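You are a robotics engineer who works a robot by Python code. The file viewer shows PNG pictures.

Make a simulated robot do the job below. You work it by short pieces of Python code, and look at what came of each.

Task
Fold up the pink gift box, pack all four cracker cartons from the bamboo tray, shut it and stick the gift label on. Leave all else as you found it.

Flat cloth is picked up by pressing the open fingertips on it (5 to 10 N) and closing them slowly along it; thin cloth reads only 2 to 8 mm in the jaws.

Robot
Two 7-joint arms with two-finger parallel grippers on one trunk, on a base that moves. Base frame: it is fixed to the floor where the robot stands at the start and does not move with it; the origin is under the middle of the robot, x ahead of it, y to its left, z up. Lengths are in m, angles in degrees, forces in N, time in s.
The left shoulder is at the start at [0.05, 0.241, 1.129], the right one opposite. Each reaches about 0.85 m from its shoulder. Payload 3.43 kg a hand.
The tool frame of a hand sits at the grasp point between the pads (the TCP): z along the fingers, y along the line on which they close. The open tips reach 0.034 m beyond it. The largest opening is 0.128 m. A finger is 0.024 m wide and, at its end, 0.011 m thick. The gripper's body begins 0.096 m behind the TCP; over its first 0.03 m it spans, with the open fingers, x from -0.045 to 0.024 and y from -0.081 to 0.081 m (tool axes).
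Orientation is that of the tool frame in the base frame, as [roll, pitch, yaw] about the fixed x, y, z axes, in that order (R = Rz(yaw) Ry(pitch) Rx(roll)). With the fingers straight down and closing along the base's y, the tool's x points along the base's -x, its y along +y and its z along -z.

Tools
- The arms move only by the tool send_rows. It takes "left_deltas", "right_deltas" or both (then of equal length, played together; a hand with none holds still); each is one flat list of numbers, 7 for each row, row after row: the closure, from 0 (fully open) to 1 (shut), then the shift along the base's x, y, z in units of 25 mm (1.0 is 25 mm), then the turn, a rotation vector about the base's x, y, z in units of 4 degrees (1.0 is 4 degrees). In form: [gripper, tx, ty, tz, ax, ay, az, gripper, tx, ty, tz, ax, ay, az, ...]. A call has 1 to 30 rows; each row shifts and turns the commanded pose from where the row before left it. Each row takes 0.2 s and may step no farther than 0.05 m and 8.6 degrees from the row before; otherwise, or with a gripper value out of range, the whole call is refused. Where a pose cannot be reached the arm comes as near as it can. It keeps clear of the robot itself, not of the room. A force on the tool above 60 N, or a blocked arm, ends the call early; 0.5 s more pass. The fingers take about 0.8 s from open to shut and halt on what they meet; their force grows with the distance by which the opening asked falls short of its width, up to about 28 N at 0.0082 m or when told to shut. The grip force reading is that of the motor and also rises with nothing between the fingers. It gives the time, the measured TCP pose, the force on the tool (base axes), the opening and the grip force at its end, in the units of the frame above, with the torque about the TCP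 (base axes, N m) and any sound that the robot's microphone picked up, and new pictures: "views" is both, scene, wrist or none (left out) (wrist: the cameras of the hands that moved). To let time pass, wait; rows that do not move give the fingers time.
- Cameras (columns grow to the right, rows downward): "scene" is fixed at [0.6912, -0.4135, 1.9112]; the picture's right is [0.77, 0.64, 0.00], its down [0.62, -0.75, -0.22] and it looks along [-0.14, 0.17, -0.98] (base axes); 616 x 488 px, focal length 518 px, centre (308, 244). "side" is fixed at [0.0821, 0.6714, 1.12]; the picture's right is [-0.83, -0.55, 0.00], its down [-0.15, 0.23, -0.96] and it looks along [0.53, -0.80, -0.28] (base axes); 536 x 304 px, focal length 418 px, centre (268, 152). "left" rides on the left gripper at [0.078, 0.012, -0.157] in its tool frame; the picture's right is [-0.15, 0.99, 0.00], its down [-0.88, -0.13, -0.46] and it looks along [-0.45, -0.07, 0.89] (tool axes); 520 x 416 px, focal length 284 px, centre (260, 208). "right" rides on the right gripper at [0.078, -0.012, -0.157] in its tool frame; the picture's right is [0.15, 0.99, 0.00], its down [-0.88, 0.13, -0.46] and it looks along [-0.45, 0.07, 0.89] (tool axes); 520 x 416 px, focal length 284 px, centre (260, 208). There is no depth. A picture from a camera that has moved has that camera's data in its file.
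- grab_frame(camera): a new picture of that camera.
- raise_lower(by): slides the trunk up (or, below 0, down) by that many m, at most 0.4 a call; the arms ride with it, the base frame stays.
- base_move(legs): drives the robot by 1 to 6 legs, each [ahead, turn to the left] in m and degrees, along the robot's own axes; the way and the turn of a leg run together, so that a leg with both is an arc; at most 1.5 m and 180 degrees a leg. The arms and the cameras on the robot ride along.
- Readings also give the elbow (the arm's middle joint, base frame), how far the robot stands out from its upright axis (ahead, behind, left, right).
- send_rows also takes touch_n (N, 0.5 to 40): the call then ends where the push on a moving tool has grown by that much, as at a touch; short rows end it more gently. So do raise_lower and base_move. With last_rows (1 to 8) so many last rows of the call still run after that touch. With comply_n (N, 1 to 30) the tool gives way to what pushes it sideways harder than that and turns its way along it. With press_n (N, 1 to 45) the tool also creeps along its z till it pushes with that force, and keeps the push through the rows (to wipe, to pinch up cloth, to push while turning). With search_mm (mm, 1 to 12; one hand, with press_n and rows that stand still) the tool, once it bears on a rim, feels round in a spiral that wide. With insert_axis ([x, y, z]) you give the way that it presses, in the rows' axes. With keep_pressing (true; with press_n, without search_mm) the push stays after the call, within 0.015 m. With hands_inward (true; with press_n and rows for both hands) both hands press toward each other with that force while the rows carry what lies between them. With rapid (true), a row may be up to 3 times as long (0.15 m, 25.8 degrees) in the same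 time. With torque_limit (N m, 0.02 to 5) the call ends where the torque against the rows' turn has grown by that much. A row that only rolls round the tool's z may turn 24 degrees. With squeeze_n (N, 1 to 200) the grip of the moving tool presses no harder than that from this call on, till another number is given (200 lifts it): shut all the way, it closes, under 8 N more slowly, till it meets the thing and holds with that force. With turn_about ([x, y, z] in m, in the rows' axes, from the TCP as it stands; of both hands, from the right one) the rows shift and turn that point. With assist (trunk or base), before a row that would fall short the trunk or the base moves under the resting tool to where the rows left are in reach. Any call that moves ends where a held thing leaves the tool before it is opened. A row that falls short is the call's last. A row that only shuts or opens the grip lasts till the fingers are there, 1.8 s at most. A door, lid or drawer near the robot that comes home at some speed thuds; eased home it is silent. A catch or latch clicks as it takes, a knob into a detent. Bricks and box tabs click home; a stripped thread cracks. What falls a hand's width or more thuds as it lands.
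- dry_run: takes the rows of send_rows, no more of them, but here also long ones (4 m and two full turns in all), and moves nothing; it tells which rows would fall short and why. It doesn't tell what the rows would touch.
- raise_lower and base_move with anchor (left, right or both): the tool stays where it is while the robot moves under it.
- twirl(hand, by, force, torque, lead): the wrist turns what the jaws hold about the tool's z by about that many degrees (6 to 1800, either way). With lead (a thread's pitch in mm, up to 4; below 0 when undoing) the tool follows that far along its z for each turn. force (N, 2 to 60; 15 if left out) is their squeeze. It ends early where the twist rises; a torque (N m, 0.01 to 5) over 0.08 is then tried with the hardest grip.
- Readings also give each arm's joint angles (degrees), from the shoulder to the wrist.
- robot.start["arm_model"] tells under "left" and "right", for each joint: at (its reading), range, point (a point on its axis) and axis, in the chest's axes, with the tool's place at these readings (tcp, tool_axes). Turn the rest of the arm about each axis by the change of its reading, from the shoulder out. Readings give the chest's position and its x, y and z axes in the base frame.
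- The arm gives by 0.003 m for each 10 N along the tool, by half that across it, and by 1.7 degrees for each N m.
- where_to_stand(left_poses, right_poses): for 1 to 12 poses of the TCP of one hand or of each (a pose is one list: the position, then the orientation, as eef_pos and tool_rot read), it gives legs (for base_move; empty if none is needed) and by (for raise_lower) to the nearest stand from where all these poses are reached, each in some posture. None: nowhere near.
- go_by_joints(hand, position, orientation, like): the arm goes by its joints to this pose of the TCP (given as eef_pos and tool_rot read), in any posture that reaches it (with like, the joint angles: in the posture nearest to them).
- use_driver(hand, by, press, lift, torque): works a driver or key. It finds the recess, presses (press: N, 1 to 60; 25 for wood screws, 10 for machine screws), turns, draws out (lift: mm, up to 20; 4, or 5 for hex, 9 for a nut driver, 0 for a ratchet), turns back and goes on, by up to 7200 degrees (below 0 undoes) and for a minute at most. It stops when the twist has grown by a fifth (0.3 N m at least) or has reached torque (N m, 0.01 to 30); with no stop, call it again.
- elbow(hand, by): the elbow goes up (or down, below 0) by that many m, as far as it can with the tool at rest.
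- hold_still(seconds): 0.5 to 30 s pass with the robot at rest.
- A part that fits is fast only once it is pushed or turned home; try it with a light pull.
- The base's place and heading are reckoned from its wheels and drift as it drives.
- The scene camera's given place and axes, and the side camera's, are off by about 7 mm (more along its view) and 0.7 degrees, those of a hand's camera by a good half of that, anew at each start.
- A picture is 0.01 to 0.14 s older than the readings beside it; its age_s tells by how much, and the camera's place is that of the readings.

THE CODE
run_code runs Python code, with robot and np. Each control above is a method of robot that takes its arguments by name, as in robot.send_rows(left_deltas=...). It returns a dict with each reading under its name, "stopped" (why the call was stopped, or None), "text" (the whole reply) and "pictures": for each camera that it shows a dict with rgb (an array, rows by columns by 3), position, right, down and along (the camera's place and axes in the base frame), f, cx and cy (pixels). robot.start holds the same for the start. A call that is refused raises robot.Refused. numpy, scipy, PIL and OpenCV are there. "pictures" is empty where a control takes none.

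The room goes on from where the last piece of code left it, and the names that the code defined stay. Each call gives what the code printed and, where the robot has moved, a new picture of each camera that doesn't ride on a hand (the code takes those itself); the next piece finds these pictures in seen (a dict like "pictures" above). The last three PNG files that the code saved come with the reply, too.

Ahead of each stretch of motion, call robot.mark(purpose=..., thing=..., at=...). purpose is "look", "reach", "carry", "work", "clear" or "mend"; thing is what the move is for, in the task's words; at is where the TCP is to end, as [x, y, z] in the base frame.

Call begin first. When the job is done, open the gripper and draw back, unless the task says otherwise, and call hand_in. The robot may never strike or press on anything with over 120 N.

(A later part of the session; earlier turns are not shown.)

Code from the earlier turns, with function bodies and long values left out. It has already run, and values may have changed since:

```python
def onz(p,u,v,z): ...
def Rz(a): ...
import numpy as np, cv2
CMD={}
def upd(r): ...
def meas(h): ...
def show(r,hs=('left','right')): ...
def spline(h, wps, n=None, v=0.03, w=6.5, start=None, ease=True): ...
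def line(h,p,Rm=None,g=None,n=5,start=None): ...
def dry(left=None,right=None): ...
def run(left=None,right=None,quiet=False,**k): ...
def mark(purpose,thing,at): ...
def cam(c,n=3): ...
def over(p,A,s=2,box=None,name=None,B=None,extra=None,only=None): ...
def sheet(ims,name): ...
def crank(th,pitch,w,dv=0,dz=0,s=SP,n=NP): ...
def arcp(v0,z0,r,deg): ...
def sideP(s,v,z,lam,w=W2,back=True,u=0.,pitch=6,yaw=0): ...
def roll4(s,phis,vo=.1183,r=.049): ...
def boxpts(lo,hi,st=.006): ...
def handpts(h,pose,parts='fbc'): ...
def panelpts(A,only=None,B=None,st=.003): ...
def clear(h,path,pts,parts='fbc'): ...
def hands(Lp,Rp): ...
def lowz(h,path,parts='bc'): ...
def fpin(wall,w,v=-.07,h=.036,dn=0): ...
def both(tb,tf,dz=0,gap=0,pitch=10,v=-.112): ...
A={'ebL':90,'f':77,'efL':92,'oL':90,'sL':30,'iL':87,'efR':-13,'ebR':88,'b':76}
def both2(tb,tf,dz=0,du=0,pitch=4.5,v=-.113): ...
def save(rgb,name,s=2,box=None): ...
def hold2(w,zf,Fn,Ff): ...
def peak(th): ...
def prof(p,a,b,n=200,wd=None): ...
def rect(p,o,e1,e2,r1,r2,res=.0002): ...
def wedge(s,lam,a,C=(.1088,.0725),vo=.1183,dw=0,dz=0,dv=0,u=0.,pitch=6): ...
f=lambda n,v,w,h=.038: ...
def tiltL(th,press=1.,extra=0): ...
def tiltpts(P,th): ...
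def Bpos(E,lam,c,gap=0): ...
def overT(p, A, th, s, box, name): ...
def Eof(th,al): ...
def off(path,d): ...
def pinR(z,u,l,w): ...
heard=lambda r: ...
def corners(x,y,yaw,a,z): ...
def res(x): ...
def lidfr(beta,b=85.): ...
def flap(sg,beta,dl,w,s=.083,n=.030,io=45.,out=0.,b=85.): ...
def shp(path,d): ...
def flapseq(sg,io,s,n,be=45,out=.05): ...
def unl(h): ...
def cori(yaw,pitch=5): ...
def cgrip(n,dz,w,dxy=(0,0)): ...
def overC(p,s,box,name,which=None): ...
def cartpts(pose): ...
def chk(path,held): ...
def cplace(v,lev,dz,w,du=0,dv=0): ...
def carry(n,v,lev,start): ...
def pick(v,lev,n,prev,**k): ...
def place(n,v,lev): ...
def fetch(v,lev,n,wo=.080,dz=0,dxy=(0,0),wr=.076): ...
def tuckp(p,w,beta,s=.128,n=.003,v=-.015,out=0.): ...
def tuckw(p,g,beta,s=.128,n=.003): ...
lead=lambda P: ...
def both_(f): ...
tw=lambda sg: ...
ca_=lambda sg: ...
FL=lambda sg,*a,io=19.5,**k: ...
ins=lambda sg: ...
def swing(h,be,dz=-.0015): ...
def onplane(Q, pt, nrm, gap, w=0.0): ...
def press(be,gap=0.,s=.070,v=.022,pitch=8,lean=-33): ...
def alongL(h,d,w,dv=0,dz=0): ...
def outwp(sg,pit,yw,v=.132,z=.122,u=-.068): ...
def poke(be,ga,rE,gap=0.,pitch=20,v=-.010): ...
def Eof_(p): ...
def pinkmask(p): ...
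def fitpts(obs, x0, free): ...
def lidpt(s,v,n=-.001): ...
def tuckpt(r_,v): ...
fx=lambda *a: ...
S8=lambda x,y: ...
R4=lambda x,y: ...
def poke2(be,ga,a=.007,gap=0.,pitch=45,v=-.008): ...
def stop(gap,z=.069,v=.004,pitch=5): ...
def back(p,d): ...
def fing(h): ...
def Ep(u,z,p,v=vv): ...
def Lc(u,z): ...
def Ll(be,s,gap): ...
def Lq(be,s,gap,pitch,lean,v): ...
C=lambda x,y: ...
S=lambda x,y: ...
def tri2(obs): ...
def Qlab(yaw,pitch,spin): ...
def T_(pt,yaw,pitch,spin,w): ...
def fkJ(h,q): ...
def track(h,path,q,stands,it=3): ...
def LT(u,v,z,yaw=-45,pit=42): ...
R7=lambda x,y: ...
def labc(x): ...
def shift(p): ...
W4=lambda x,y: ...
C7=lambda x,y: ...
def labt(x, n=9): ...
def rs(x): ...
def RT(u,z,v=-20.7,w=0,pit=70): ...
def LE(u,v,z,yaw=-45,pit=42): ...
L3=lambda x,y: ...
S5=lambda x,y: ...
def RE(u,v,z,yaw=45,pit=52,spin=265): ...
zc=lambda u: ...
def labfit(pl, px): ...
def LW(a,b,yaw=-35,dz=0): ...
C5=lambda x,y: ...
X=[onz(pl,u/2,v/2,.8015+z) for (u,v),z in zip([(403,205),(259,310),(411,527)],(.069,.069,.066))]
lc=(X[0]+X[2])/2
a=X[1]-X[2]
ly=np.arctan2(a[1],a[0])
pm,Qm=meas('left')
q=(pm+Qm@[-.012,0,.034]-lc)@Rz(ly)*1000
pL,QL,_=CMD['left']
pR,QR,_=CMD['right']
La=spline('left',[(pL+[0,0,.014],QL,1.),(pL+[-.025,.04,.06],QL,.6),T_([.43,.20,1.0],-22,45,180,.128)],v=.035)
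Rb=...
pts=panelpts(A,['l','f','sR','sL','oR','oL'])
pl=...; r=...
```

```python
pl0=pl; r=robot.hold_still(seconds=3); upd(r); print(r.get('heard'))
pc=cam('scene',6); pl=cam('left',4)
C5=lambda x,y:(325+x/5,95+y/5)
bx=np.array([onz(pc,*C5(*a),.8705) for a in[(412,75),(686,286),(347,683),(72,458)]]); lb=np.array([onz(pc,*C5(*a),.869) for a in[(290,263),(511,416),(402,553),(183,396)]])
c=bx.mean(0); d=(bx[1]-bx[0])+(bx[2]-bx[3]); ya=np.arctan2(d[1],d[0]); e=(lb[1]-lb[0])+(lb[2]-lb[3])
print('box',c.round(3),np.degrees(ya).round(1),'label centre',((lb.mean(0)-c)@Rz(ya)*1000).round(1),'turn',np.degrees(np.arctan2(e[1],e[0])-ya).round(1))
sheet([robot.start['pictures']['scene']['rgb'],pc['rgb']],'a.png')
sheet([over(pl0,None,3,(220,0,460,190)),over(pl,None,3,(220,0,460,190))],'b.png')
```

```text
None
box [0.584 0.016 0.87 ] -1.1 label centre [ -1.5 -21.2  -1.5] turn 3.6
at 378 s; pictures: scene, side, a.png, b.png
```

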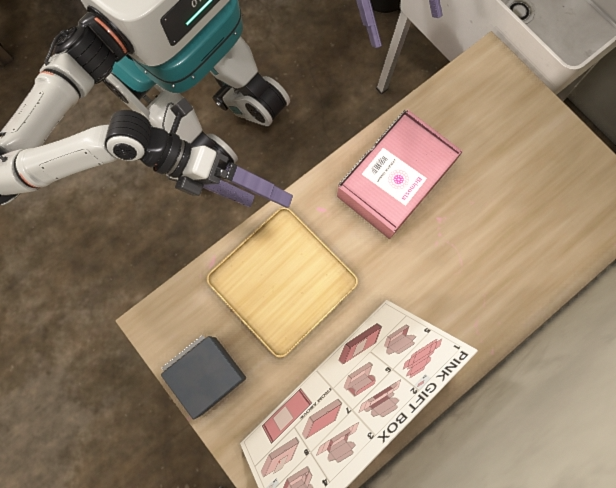

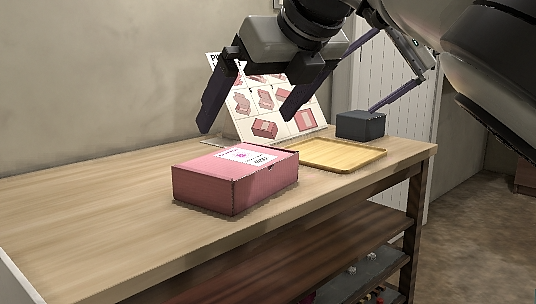

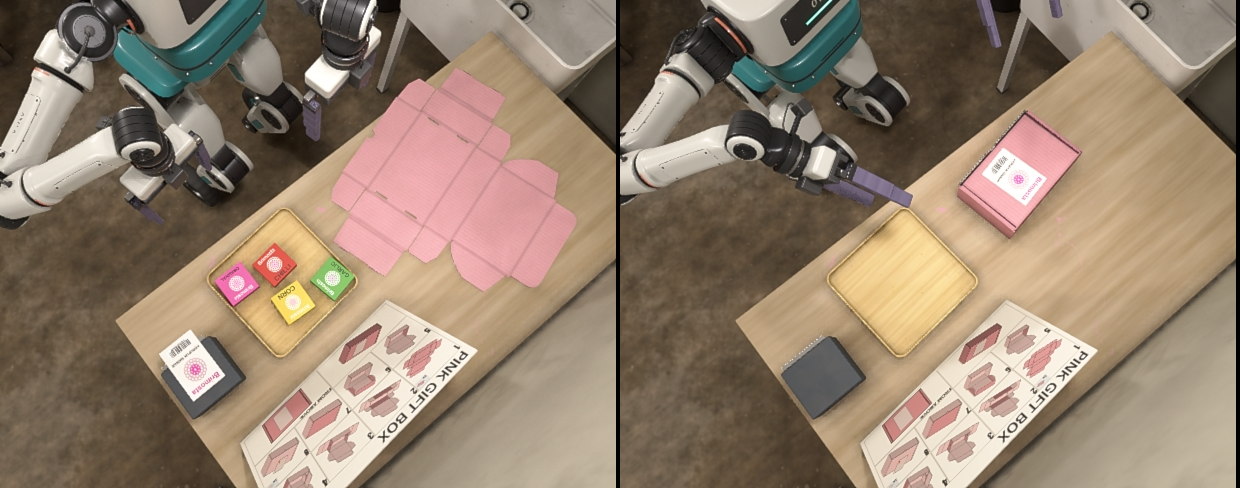

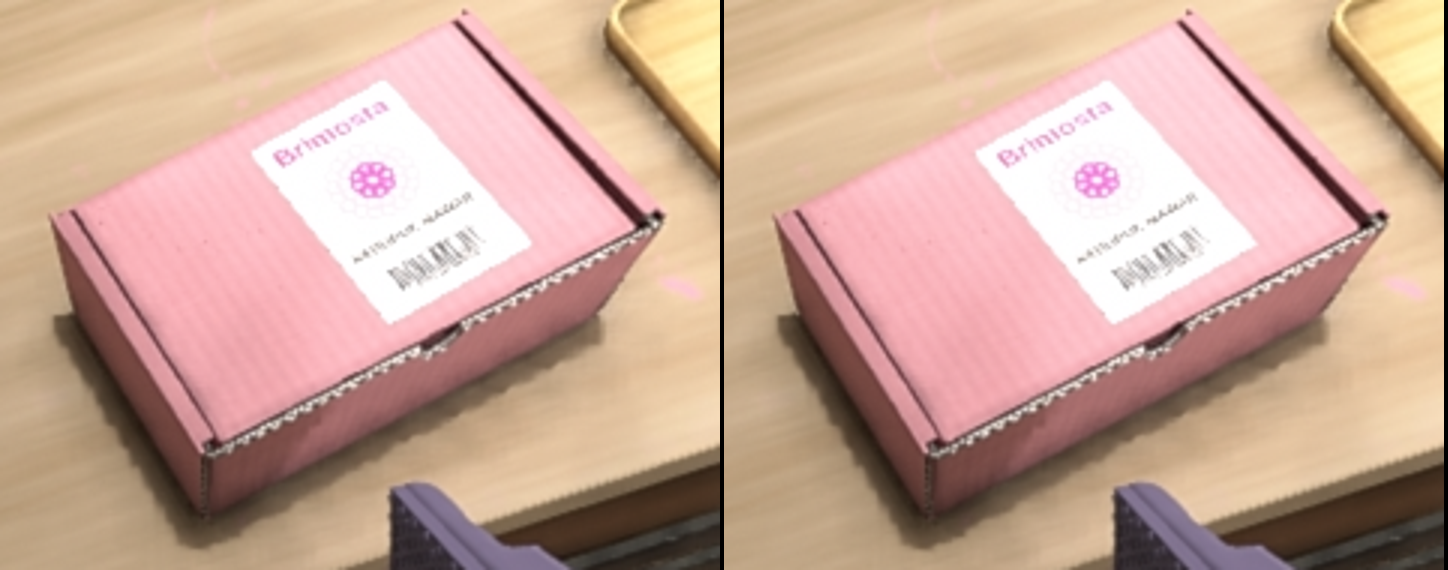

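Request:
hand_in()

```text
Handed in.
```

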